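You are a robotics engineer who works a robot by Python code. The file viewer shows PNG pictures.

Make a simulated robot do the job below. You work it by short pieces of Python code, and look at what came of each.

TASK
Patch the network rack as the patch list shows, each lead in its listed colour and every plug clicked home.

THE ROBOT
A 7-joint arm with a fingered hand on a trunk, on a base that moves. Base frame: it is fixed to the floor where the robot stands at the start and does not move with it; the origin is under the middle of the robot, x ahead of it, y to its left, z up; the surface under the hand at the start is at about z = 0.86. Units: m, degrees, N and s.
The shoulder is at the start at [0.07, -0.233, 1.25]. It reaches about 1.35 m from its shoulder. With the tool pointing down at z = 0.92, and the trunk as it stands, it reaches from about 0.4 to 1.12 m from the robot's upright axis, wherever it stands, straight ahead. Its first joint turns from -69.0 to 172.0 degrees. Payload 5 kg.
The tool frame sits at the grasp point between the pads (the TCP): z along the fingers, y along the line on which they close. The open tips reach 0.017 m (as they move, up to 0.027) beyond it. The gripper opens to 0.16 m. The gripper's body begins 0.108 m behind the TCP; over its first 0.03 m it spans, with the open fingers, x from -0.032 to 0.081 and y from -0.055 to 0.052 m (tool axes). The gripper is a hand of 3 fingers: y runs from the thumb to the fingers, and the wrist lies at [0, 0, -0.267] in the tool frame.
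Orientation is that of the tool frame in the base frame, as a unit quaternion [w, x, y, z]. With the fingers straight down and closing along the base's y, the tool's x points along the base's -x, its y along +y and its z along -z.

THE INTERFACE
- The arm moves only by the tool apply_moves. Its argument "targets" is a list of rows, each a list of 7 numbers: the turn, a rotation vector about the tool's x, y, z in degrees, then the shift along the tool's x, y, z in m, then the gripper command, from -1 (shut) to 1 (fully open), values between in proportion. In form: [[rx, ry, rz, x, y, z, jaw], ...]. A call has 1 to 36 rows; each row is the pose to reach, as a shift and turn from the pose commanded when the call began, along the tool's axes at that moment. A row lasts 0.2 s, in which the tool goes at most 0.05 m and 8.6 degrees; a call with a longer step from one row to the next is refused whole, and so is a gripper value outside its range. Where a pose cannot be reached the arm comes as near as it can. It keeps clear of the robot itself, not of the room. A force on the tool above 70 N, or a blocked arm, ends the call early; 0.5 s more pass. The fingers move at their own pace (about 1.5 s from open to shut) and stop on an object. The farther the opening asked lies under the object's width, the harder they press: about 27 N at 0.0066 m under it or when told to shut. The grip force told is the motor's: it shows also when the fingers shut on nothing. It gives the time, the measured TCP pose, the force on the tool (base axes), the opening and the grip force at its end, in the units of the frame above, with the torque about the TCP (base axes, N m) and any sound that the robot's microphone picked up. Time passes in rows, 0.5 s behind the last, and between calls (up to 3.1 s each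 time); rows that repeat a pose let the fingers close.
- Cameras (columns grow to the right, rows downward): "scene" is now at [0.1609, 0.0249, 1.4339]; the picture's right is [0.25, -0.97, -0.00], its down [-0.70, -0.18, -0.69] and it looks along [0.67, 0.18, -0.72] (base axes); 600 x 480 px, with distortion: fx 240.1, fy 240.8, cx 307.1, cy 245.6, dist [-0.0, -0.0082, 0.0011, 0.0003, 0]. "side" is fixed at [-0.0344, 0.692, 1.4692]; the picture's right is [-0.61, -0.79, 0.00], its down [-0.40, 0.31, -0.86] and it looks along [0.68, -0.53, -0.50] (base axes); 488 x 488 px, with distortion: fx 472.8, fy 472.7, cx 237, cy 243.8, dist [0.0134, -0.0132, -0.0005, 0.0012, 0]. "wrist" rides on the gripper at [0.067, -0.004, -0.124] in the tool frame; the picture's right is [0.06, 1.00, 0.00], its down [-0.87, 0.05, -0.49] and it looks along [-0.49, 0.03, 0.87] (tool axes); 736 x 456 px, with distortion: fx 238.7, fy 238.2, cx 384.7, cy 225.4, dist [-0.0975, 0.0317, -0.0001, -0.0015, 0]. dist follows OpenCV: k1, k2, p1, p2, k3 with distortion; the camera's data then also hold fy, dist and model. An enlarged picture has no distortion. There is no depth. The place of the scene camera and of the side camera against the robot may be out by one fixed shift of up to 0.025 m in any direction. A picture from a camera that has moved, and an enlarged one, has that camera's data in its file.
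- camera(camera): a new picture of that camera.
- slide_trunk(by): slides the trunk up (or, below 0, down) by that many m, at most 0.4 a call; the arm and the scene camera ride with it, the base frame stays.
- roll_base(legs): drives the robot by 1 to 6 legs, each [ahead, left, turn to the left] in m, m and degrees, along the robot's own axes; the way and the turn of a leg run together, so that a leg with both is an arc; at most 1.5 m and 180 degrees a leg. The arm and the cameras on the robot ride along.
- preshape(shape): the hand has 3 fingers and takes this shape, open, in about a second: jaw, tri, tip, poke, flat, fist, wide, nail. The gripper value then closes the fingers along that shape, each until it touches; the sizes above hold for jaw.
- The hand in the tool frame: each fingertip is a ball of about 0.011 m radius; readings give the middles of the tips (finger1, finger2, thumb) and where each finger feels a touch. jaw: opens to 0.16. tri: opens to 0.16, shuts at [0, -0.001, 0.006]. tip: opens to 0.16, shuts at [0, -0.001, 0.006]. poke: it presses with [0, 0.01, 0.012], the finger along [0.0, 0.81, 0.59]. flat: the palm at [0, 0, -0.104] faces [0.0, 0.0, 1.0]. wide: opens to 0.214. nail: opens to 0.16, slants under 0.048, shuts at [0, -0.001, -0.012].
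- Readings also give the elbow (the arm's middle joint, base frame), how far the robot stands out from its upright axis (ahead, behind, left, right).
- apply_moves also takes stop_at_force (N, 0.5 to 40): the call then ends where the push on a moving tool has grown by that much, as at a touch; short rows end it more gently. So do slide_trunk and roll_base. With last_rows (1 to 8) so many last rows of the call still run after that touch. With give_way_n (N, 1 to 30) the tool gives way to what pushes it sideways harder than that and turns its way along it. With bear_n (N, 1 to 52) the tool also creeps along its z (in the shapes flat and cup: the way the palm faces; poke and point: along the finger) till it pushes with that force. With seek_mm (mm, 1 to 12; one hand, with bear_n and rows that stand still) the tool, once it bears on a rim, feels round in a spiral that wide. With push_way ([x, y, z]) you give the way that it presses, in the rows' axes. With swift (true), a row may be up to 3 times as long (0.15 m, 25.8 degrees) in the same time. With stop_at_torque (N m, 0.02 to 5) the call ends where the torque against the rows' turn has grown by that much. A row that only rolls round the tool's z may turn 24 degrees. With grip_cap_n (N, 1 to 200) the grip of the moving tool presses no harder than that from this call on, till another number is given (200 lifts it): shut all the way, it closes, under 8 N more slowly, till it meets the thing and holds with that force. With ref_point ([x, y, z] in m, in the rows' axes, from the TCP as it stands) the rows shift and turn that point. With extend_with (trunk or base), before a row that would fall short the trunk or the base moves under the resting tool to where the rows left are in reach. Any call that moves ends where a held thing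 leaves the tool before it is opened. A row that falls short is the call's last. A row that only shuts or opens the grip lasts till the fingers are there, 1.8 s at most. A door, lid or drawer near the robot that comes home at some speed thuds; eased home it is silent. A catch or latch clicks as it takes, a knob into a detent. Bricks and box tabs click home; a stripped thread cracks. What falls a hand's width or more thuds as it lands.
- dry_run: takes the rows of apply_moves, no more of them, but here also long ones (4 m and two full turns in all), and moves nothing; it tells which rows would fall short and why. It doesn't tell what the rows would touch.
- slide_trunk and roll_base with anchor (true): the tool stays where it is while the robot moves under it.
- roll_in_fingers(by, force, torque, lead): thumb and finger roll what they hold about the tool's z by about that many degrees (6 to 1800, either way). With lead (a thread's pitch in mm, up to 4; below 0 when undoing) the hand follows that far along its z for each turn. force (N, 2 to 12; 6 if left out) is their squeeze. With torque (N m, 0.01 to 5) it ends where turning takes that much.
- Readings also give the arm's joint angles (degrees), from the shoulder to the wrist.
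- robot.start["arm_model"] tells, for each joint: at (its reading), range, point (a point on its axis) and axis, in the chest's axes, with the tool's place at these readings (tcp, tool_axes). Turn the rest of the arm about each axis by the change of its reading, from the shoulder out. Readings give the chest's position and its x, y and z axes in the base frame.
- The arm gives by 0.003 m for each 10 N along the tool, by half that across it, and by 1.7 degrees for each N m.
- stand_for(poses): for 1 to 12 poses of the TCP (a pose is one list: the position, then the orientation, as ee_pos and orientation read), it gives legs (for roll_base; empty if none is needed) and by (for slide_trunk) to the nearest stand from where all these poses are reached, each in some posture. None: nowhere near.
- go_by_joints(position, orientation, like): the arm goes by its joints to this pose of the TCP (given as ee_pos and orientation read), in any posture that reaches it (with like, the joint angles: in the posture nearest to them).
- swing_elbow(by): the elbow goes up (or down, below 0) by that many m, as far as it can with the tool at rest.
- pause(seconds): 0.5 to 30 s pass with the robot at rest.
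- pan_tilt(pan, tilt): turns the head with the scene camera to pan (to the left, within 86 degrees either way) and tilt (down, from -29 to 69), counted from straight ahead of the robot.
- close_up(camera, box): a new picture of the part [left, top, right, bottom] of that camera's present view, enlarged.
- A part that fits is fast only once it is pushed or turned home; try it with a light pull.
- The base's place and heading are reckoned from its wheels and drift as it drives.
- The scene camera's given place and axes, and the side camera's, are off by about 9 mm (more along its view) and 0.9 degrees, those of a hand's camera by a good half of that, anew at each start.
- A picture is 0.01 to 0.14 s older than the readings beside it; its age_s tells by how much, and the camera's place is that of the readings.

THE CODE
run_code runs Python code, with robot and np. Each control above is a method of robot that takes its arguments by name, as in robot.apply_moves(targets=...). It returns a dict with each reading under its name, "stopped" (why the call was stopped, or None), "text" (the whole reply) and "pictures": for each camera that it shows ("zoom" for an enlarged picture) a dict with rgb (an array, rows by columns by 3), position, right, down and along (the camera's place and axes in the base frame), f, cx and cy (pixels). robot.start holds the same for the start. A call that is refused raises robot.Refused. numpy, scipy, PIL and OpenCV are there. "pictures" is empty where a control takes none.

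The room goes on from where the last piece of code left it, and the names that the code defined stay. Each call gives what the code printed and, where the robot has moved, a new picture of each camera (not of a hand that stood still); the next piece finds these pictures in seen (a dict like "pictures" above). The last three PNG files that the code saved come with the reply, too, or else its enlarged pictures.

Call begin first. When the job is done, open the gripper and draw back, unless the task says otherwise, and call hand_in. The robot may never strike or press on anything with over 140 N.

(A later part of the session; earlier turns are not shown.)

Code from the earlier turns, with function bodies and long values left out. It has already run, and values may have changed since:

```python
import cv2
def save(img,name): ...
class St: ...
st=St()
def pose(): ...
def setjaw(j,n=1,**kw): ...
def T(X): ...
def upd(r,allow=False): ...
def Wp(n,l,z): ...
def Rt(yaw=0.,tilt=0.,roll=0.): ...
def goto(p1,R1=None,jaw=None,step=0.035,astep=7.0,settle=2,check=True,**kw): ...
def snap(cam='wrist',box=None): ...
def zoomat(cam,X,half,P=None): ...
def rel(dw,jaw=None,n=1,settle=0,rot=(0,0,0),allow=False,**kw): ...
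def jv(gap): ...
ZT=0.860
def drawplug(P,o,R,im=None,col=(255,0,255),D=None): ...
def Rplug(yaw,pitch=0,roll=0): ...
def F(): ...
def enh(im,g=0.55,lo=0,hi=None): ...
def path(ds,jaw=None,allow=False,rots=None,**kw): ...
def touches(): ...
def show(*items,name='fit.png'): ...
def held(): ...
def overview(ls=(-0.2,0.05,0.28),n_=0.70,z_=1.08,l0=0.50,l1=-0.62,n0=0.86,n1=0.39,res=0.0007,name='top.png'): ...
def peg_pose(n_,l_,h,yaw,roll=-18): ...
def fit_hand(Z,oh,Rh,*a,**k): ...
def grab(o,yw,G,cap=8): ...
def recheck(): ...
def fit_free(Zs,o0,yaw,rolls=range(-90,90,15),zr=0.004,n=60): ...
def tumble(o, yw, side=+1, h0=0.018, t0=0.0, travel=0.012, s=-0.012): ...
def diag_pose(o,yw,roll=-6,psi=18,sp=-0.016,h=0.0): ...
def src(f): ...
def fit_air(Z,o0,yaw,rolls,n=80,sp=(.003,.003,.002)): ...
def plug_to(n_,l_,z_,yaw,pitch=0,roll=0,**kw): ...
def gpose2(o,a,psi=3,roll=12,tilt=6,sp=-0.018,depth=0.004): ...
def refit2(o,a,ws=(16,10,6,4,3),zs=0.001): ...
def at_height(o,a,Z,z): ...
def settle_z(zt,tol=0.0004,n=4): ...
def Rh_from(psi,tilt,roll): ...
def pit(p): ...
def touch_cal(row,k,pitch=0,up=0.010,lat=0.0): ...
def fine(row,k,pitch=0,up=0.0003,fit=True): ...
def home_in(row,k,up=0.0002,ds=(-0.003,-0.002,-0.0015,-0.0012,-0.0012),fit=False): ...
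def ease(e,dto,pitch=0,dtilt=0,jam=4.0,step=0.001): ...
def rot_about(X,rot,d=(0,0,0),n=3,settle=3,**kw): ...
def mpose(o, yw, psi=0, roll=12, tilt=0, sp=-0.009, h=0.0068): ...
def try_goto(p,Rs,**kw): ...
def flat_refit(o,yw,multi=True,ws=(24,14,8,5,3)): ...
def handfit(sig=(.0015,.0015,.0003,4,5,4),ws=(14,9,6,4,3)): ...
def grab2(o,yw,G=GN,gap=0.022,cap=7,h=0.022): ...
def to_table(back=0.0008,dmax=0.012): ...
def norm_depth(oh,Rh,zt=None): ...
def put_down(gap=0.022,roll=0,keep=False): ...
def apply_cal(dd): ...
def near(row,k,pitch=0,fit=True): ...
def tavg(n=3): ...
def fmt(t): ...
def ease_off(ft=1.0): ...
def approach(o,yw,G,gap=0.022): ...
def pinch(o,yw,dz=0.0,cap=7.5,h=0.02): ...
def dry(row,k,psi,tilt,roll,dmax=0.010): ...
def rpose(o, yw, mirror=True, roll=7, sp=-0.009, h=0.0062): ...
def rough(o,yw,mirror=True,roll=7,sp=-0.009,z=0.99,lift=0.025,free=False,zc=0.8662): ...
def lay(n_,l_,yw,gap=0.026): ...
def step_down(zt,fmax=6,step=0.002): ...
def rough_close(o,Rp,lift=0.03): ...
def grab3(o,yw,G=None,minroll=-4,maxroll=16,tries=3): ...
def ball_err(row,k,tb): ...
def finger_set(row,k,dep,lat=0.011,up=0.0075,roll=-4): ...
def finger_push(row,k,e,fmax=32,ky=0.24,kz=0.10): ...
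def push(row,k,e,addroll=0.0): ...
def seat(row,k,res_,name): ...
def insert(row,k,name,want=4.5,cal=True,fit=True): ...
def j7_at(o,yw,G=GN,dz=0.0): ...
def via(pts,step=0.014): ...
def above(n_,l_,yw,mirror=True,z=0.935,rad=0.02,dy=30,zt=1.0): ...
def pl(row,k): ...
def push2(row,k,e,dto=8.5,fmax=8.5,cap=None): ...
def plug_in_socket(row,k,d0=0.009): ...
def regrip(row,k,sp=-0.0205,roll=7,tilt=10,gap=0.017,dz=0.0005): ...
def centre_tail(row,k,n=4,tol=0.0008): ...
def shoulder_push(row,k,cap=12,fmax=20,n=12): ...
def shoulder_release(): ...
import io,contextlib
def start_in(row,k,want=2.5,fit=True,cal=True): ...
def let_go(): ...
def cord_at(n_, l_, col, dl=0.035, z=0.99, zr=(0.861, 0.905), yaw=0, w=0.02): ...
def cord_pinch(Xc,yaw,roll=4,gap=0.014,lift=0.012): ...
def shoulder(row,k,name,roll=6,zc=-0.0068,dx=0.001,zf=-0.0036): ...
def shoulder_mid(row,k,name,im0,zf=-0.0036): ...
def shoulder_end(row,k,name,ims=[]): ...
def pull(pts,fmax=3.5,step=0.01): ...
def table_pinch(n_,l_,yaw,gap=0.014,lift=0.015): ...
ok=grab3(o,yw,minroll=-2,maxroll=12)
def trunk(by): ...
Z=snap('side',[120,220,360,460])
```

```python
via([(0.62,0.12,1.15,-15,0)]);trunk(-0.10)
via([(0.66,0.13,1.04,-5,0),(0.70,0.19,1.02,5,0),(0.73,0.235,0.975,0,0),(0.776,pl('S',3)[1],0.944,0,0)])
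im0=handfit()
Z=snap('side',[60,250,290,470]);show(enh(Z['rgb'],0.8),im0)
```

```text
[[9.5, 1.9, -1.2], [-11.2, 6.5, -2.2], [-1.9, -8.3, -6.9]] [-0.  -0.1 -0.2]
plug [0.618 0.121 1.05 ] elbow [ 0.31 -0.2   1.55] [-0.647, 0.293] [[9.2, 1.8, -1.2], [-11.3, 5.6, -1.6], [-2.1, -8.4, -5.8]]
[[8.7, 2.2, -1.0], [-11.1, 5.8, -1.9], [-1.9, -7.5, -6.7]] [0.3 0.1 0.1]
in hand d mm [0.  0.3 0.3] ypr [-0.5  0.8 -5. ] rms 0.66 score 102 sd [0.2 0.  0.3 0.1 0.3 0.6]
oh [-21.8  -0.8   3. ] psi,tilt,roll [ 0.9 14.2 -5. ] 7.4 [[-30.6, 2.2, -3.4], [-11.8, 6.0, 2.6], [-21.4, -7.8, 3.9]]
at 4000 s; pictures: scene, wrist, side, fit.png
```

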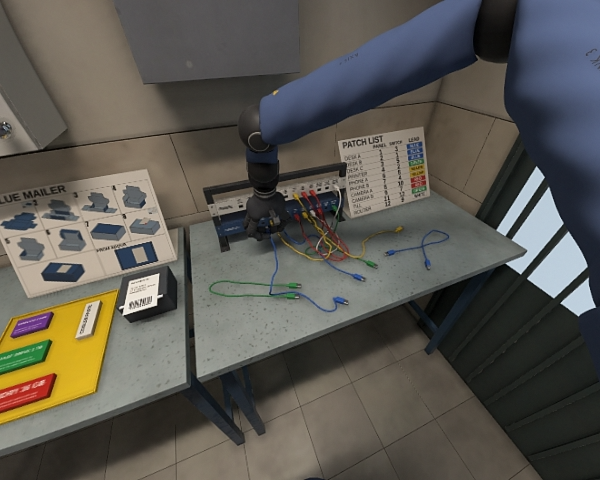

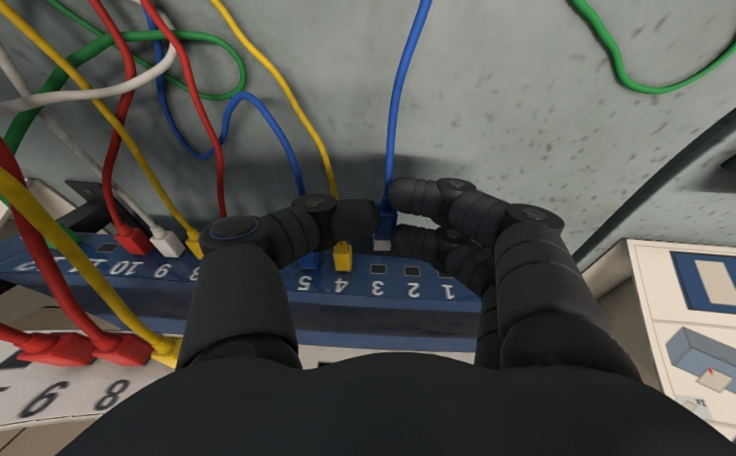

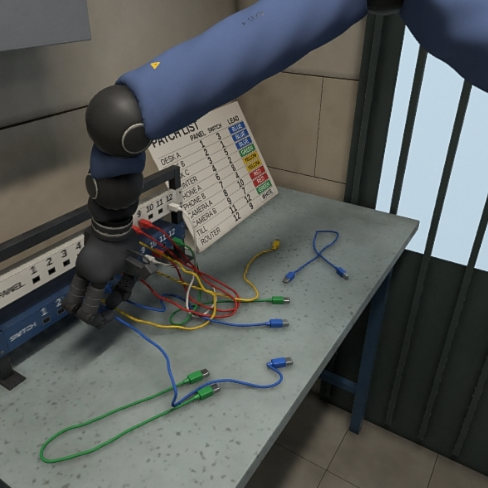

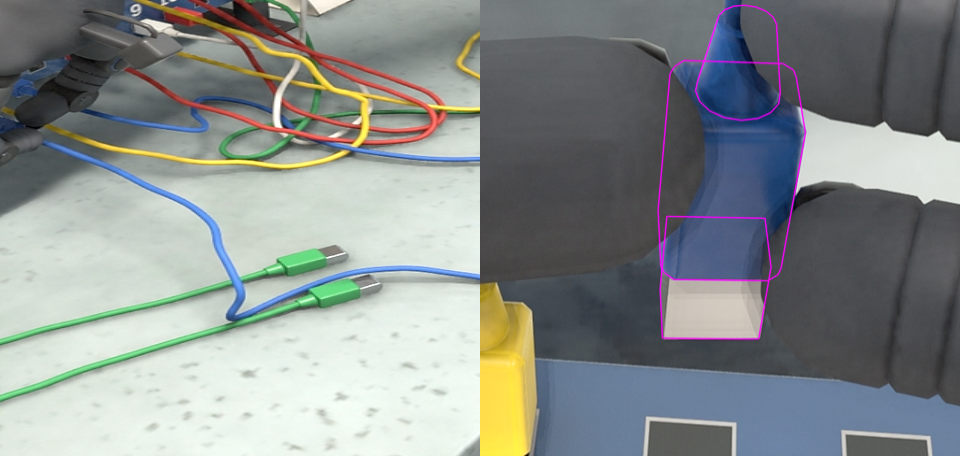

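```python
via([(0.74,0.265,0.93,-3,0),(0.735,0.28,0.89,-3,0)])
o,yw=put_down()
ok=grab3(o,yw,minroll=1,maxroll=12);print(ok)
```

```text
[[9.4, 1.6, -1.0], [-10.4, 6.3, -1.6], [-2.2, -7.9, -6.1]] [ 0.2  0.2 -0. ]
STOPPED: stopped in row 8: the force on the tool changed by as much as was asked; the commanded pose now lies on the row's line, as far along as the tool got
down [0.7352 0.2801 0.8682]
plug [0.7396 0.2704 0.8667] yaw 6.1 rms 0.71 sc 100 dz 1.8 | Traceback (most recent call last):
  File "code274", line 3, in <module>
    ok=grab3(o,yw,minroll=1,maxroll=12);print(ok)
  File "code158", line 5, in grab3
    o,yw=approach(o,yw,G);t,a=pinch(o,yw)
         ~~~~~~~~^^^^^^^^
  File "code142", line 20, in approach
    if np.linalg.norm(rot)>14 or np.linalg.norm(d[:2])>0.012: show(drawplug(Z,o,Rplug(yw),enh(Z['rgb'],0.7)));raise Halt('fit jumped')
                                                                                                              ^^^^^^^^^^^^^^^^^^^^^^^^
Halt: fit jumped
at 4014 s; pictures: scene, wrist, side, fit.png
```

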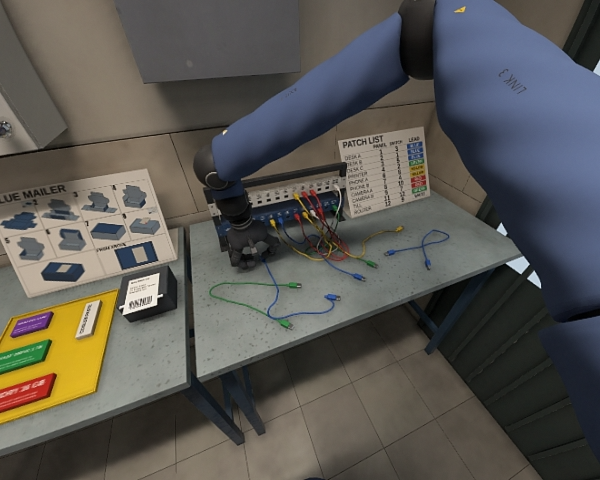

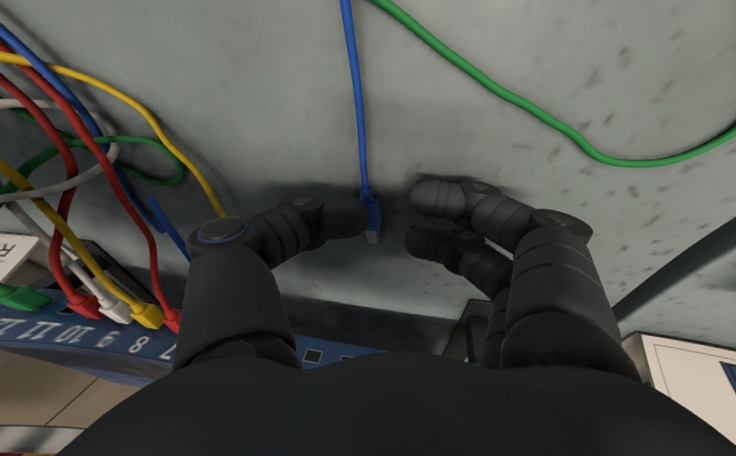

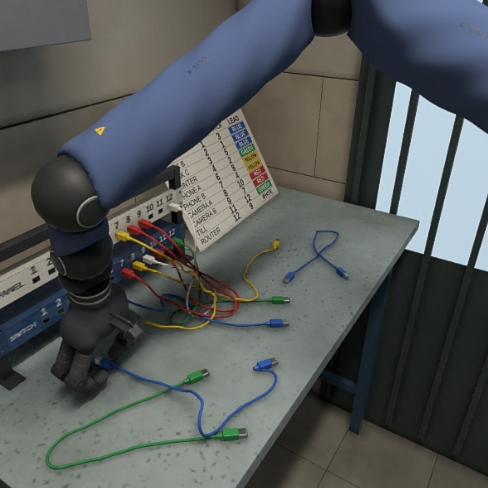

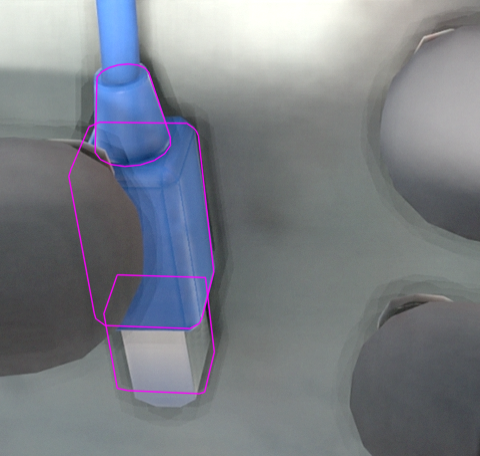

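```python
rel([0,0,0.03],n=4,jaw=jv(0.04),settle=2);upd(robot.pause(seconds=0.8))
Z=zoomat('wrist',Wp(0.735,0.27,ZT+0.006),62);show(enh(Z['rgb'],0.7))
```

```text
at 4017 s; pictures: scene, wrist, side, fit.png
```

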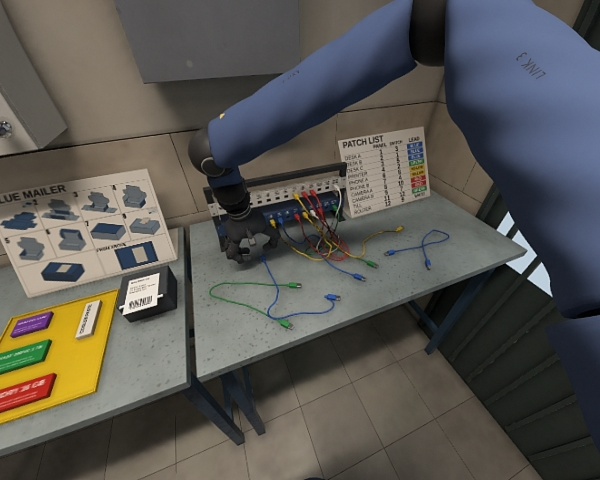

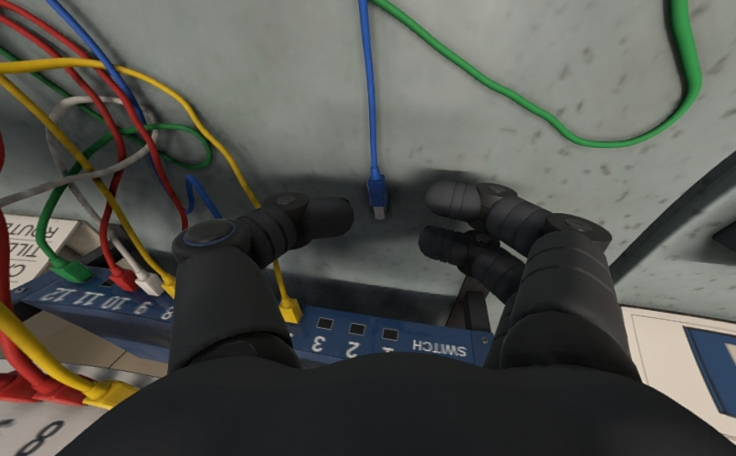

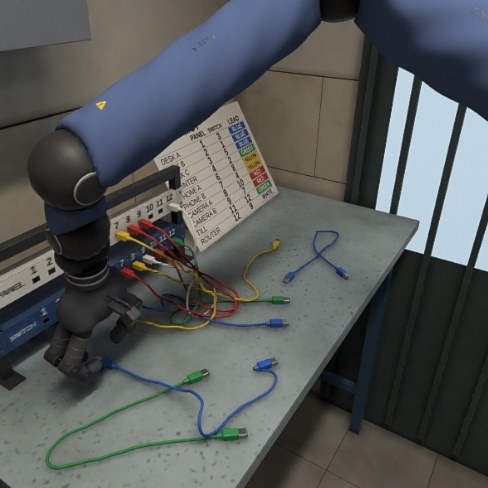

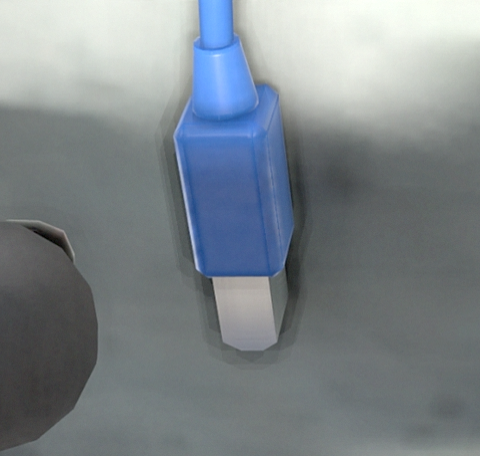

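```python
def side_fit(o,yw):
    Z=zoomat('wrist',o-0.008*Rplug(yw)[:,0],62);o,a=fit_free([Z],o,yw,rolls=(0,45,90,-45),n=50);v=o-0.006*Rplug(*a)[:,0]-Z['position'];zc=ZT+0.0062+0.0008*abs(np.sin(np.radians(a[2])))
    o=o+v*(zc-o[2])/v[2];show(drawplug(Z,o,Rplug(*a),enh(Z['rgb'],0.7)));return o,a
o,a=side_fit(Wp(0.739,0.269,ZT+0.007),5)
def flip(o,yw,r0=16,r1=-42,mirror=False):
    p,R=rpose(o,yw,mirror,r0,-0.011,h=0.0062)
    goto(p+[0,0,0.02],R,jaw=jv(0.02),step=0.012,settle=3,stop_at_force=4,grip_cap_n=5);upd(robot.pause(seconds=0.6))
    o,a=side_fit(o,yw);p,R=rpose(o,a[0],mirror,r0,-0.011,h=0.0062);p0,_=pose();goto(p+[0,0,0.006],R,step=0.005,settle=2,stop_at_force=3)
    with contextlib.redirect_stdout(io.StringIO()): step_down(p[2]-0.001,fmax=2.5)
    rough_close(o,Rplug(a[0]),lift=0.012);return o,a
o,a=flip(o,a[0])
```

```text
158 [0.7388 0.2715 0.8658] [ 8.2 -0.1 91.3] 0.71
142 [0.7395 0.2719 0.8661] [ 9.7  4.4 -9.5] 0.74
139 [0.7403 0.2717 0.867 ] [12.3 17.6 58.5] 0.66
184 [0.7394 0.2718 0.866 ] [ 8.2  0.5 91.3] 0.61
156 [0.7395 0.2715 0.8666] [ 8.2  4.7 64.5] 0.64
153 [0.7399 0.2716 0.867 ] [  8.9   7.9 -15.1] 0.64
closed z 0.8660 [[10.5, 1.7, -3.1], [-10.9, 3.6, -1.7], [1.0, -10.3, -7.1]]
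lifted 4.8 [[11.3, 2.0, -4.1], [-9.4, 2.1, -1.5], [6.6, -9.7, -2.6]]
at 4031 s; pictures: scene, wrist, side, fit.png
```

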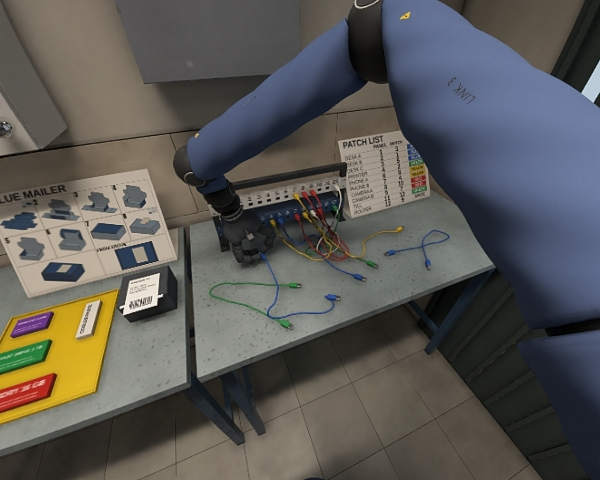

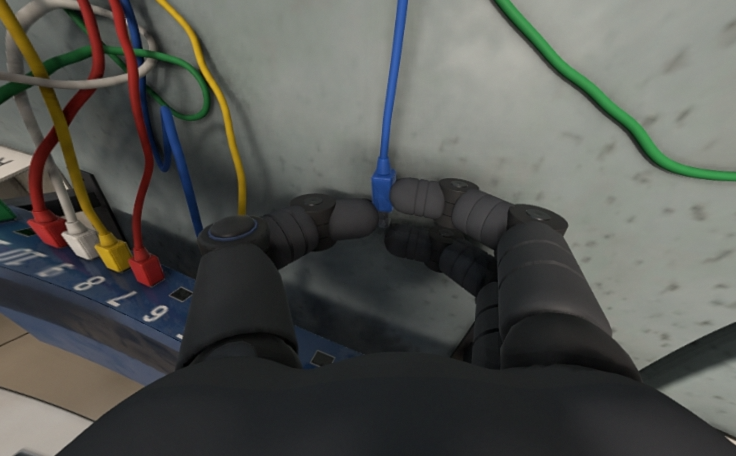

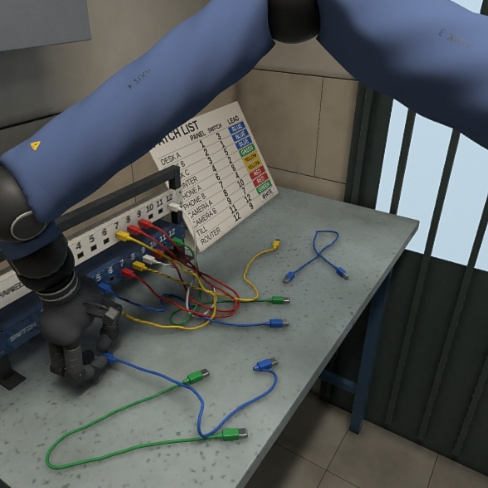

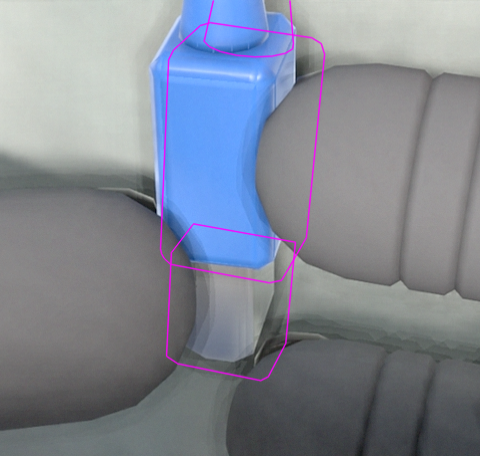

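```python
goto(Wp(0.725,0.335,0.90),Rt(22,0,0),step=0.01,astep=4,settle=1);held()
goto(Wp(0.722,0.34,0.90),Rt(22,0,-40),step=0.01,astep=4,settle=2);held()
rel([0,0,-0.03],n=15,stop_at_force=2.5);print(T(pose()[0]),F(),fmt(touches()));rel([0,0,0.003],n=1,settle=1)
ima=enh(zoomat('wrist',pose()[0],70)['rgb'],0.7)
setjaw(jv(0.016),n=2);upd(robot.pause(seconds=0.8));rel([0,0,0.03],n=4)
goto(Wp(0.725,0.335,0.93),Rt(22,10,5),jaw=jv(0.045),step=0.015,astep=5,settle=3);upd(robot.pause(seconds=0.8))
Z=zoomat('wrist',Wp(0.718,0.335,ZT+0.006),70);show(ima,enh(Z['rgb'],0.7))
```

```text
STOPPED: stopped in row 10: the force on the tool changed by as much as was asked; the commanded pose now lies on the row's line, as far along as the tool got
[0.7248 0.3403 0.883 ] [-0.6  0.4  1.6] [[10.5, 3.2, -4.1], [-9.9, 2.5, -0.9], [6.8, -9.2, -1.9]]
at 4047 s; pictures: scene, wrist, side, fit.png
```

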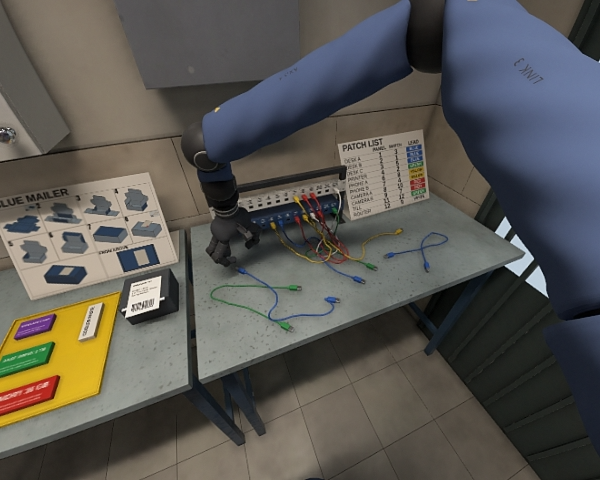

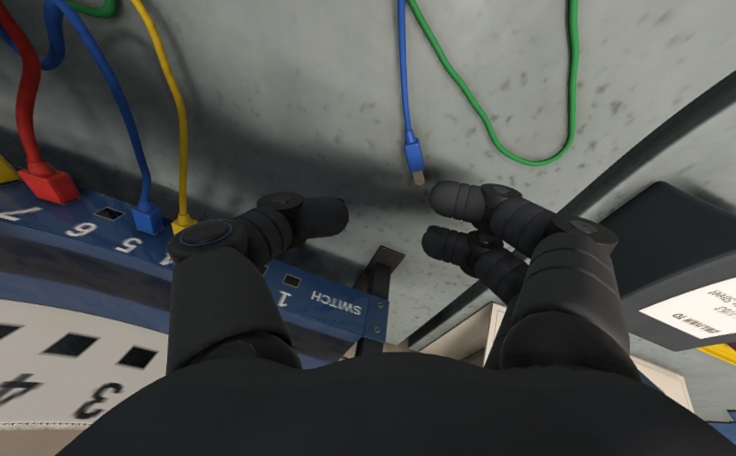

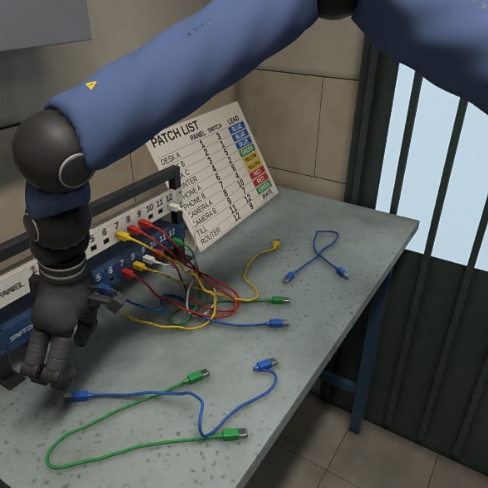

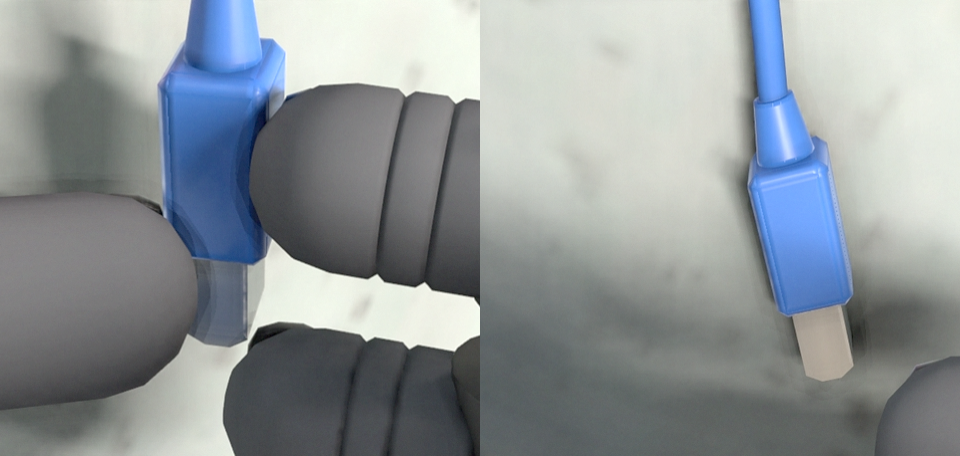

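```python
goto(Wp(0.68,0.32,1.03),Rt(10,0),settle=0)
overview(ls=(0.32,0.12),n_=0.60,z_=1.08,l0=0.48,l1=-0.10,n0=0.80,n1=0.40,res=0.0005)
Z=snap('side',[40,340,320,480]);save(cv2.resize(enh(Z['rgb'],0.8),None,fx=1.6,fy=1.6,interpolation=cv2.INTER_CUBIC),'s.png')
```

```text
at 4054 s; pictures: scene, wrist, side, top.png, s.png
```

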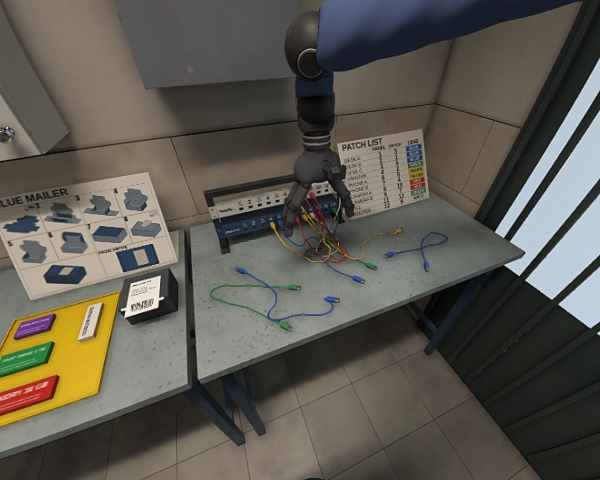

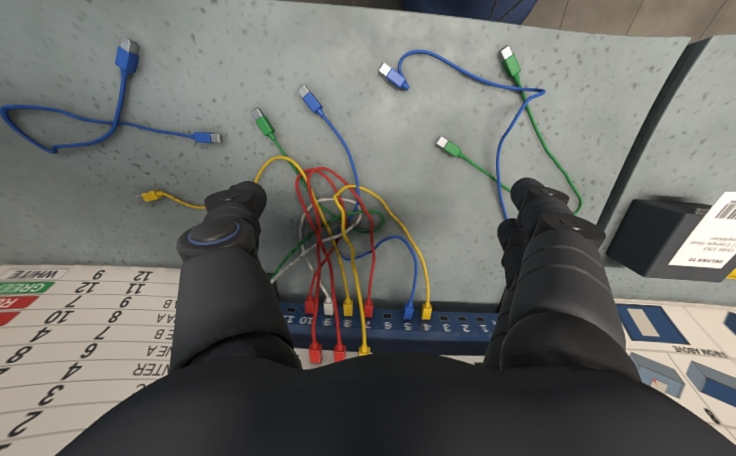

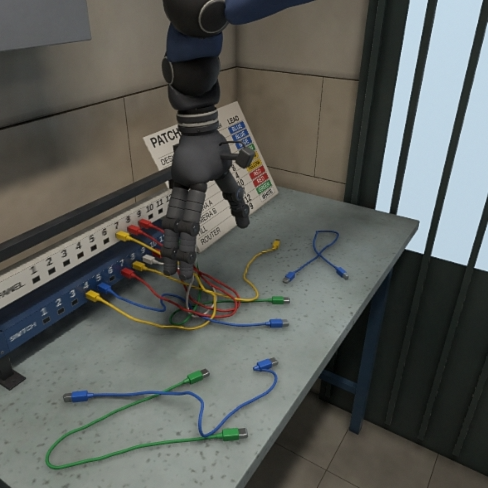

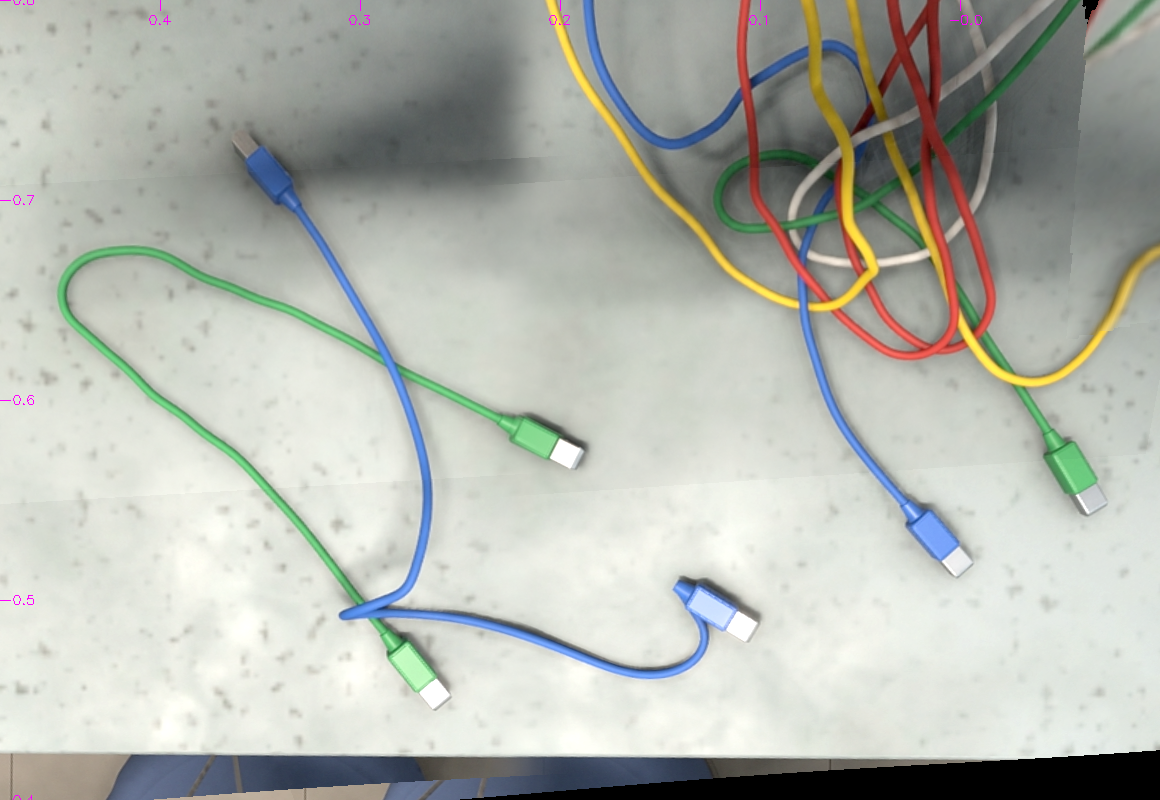

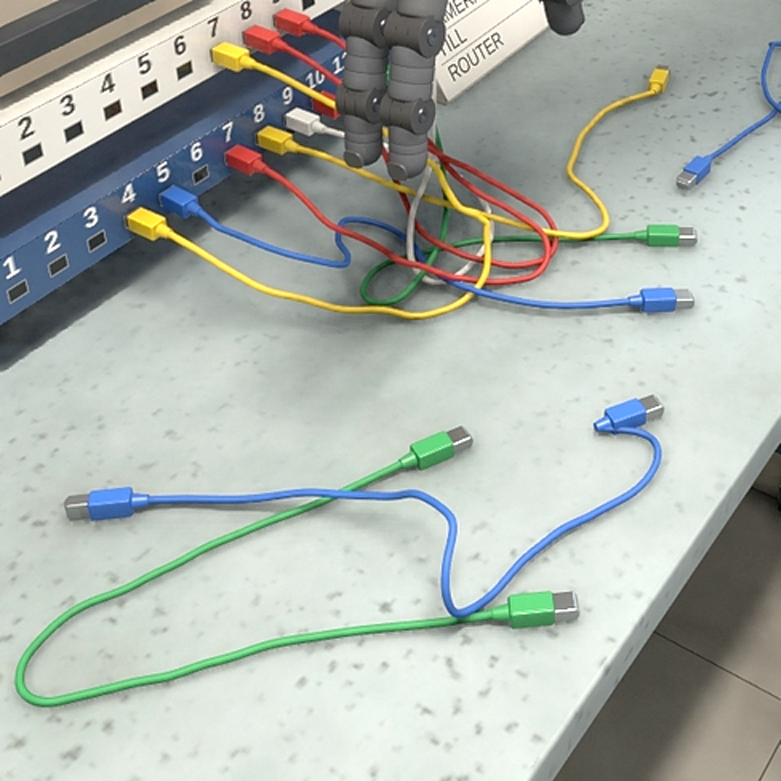

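```python
o=Wp(0.722,0.352,ZT+0.007);yw=36
R=Rt(yw,5,8);goto(Wp(0.712,0.335,0.96),R,jaw=jv(0.04),settle=1);goto(Wp(0.712,0.335,0.90),R,step=0.015,settle=3);upd(robot.pause(seconds=0.7))
o,a=side_fit(o,yw);yw=a[0]
def tip_over(o,yw,side=-1,h=0.0138):
    # fingertip ball (finger2 for side=-1, thumb for +1) presses on top and rolls the plug
    R=Rt(yw,6 if side<0 else 0,10 if side<0 else -10);ft=np.array(st.r['fingertips']);tb=ft[1] if side<0 else ft[2];Rp=Rplug(yw)
    X=o+Rp@[-0.011,-side*0.004,0];X[2]=ZT+h+0.011
    goto(X+[0,0,0.008]-R@tb,R,step=0.008,settle=3,stop_at_force=3);upd(robot.pause(seconds=0.5));p,Rn=pose();rel((X-(p+Rn@tb))*[1,1,0],n=2,settle=2)
    rel([0,0,-0.012],n=14,stop_at_force=2.2);p,Rn=pose();print('ball bottom',((p+Rn@tb)[2]-ZT-0.011)*1000,F(),fmt(touches()),tb);im0=enh(zoomat('wrist',o,62)['rgb'],0.7)
    path([Rp@[0,side*0.020*f,0]+[0,0,0.0022*np.sin(np.pi*min(f*1.1,1))-0.0018*f**2] for f in np.linspace(0,1,17)[1:]],stop_at_force=8);print(F(),fmt(touches()));im1=enh(zoomat('wrist',o,62)['rgb'],0.7)
    rel([0,0,0.025],n=6,settle=2);upd(robot.pause(seconds=0.6));show(im0,im1,enh(zoomat('wrist',o,62)['rgb'],0.7))
tip_over(o,yw,-1)
```

```text
188 [0.7183 0.3554 0.8657] [41.1  1.8 91.7] 0.65
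175 [0.7195 0.3552 0.8652] [39.9  5.3 83.9] 0.89
144 [0.7191 0.3558 0.8662] [41.2  8.8 -5.2] 0.72
STOPPED: stopped in row 12: the force on the tool changed by as much as was asked; the commanded pose now lies on the row's line, as far along as the tool got
ball bottom 13.271495577391944 [-0.3 -0.1  1.1] [None, [-12.1, 30.8, -1.8], None] [-0.015   0.0311 -0.0117]
[ 0.9 -0.5  2.5] [None, [-14.0, 39.0, -3.5], None]
at 4072 s; pictures: scene, wrist, side, fit.png
```

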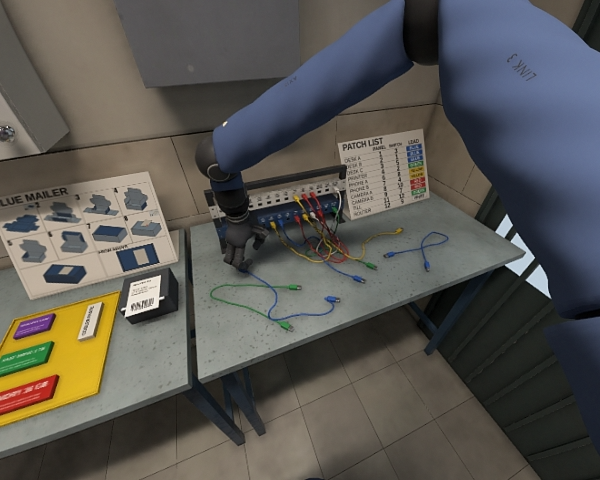

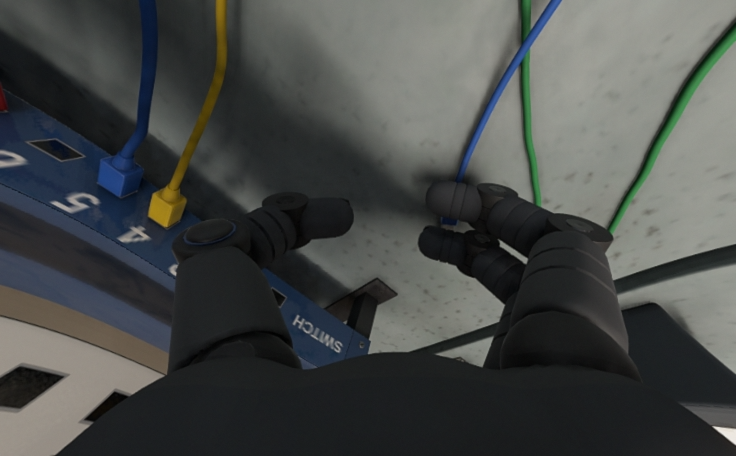

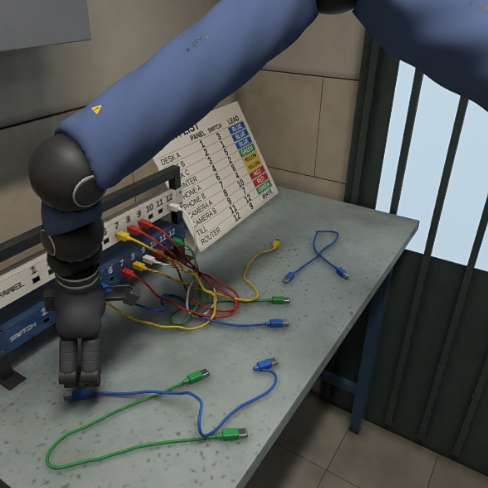

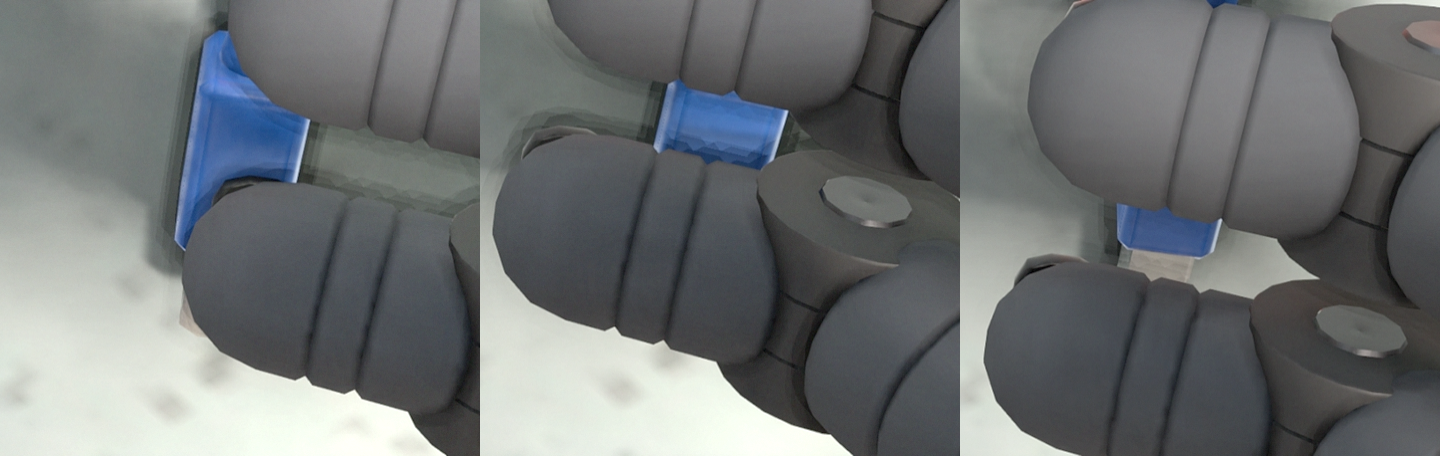

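```python
def push_over(o,yw,side=-1,hc=0.0185,travel=0.020):
    R=Rt(yw,4 if side<0 else 0,6 if side<0 else -6);ft=np.array(st.r['fingertips']);tb=ft[1] if side<0 else ft[2];Rp=Rplug(yw)
    X=o+Rp@[-0.010,-side*0.0205,0];X[2]=ZT+hc
    goto(X+[0,0,0.02]-R@tb,R,step=0.01,settle=2,stop_at_force=3);goto(X-R@tb,R,step=0.006,settle=3,stop_at_force=3);upd(robot.pause(seconds=0.5));p,Rn=pose();rel(X-(p+Rn@tb),n=2,settle=2)
    ims=[]
    for j in range(2):
        rel(Rp@[0,side*travel/2,0],n=6,settle=2,stop_at_force=5);print(F(),fmt(touches()));ims.append(enh(zoomat('wrist',o,62)['rgb'],0.7))
    path([Rp@[0,-side*0.002*i,0.001*i*i] for i in(1,2,3,4,5,5,5)]);upd(robot.pause(seconds=0.6));show(*ims,enh(zoomat('wrist',o,62)['rgb'],0.7))
push_over(o,yw,-1)
```

```text
[-0.1 -0.2 -0.3] [None, None, None]
[-0.1 -0.1  0.2] [None, None, None]
at 4083 s; pictures: scene, wrist, side, fit.png
```

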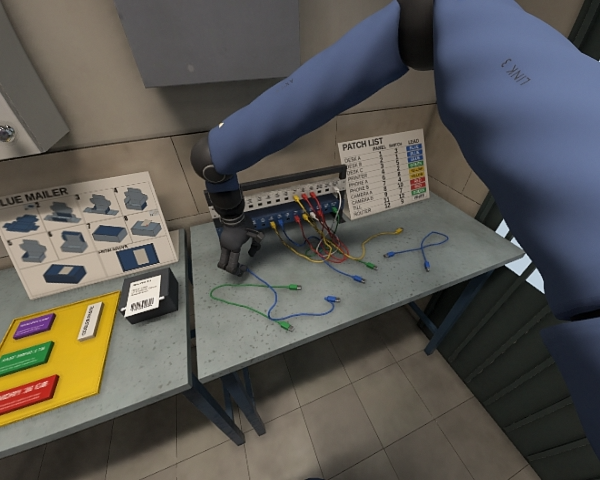

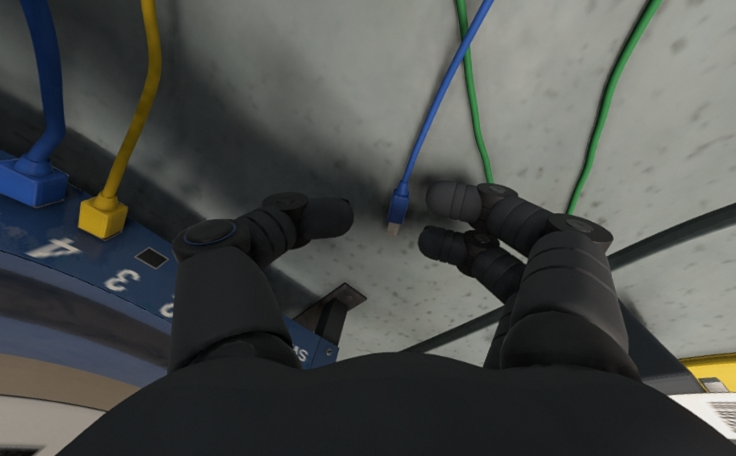

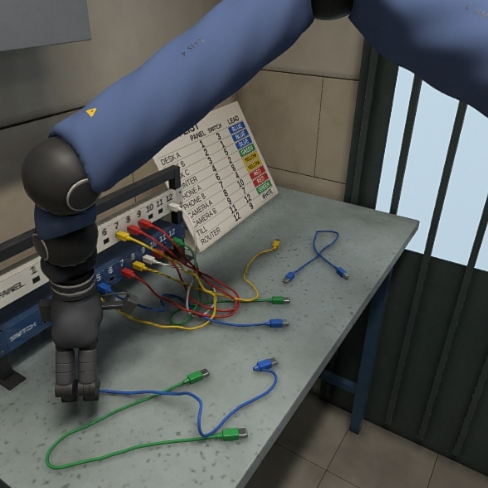

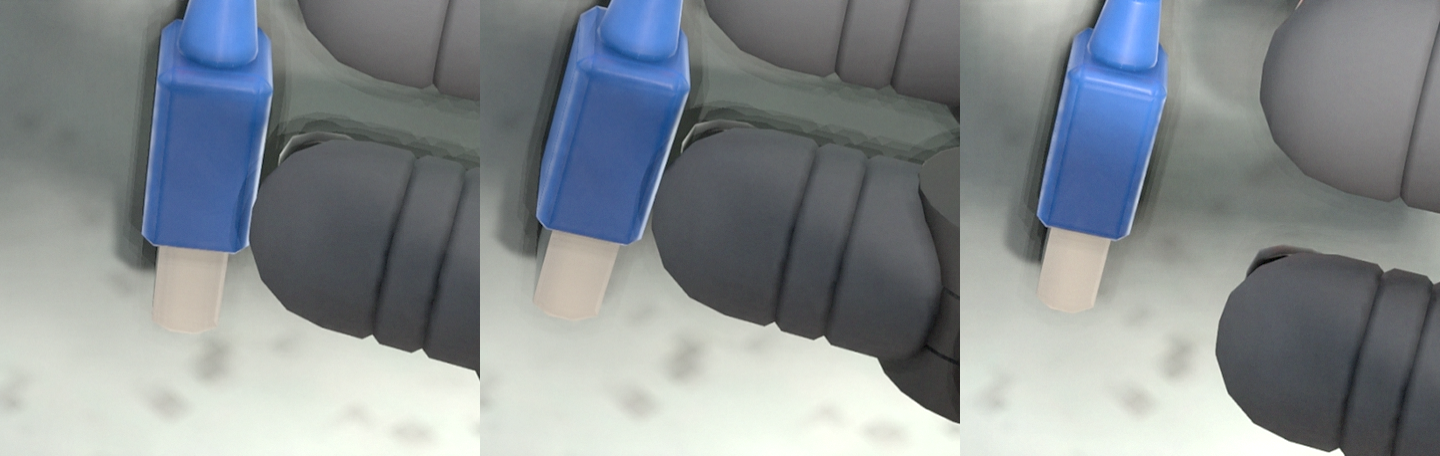

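```python
o,a=side_fit(o+Rplug(yw)@[0,-0.016,0],yw-6);yw=a[0]
def tip_over(o,yw,side=-1,h=0.0138,start=0.0025,travel=0.016):
    R=Rt(yw,6 if side<0 else 0,10 if side<0 else -10);ft=np.array(st.r['fingertips']);tb=ft[1] if side<0 else ft[2];Rp=Rplug(yw)
    X=o+Rp@[-0.012,side*start,0];X[2]=ZT+h+0.011
    goto(X+[0,0,0.008]-R@tb,R,step=0.008,settle=3,stop_at_force=3);upd(robot.pause(seconds=0.5));p,Rn=pose();rel((X-(p+Rn@tb))*[1,1,0],n=2,settle=2)
    rel([0,0,-0.012],n=14,stop_at_force=2.2);rel([0,0,-0.0007],n=1,settle=2);p,Rn=pose();print('ball bottom',((p+Rn@tb)[2]-ZT-0.011)*1000,F(),fmt(touches()));ims=[]
    for j in range(3):
        rel(Rp@[0,side*travel/3,0]+[0,0,(0.0002,0,-0.0008)[j]],n=4,settle=2);print(F(),fmt(touches()))
        if j!=1: ims.append(enh(zoomat('wrist',o,62)['rgb'],0.7))
    path([Rp@[0,-side*0.002*i,0.001*i*i] for i in(1,2,3,4,5,5,5)]);upd(robot.pause(seconds=0.6));show(*ims,enh(zoomat('wrist',o,62)['rgb'],0.7))
tip_over(o,yw,-1)
```

```text
167 [0.7268 0.3431 0.8671] [ 34.5   3.2 -82.6] 0.73
166 [0.7273 0.3428 0.8668] [33.3  3.5 88.7] 0.61
153 [0.7276 0.3428 0.8674] [32.5  9.  87.5] 0.60
STOPPED: stopped in row 13: the force on the tool changed by as much as was asked; the commanded pose now lies on the row's line, as far along as the tool got
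ball bottom 12.666026581543932 [-0.2 -0.4  2.7] [None, [-11.2, 33.7, -2.8], None]
[-0.4  1.3  4.4] [None, [-11.5, 33.7, -1.7], None]
[0.1 0.1 2.1] [None, [-10.2, 35.5, -3.4], None]
[-0.2  0.1 -0.1] [None, None, None]
at 4097 s; pictures: scene, wrist, side, fit.png
```

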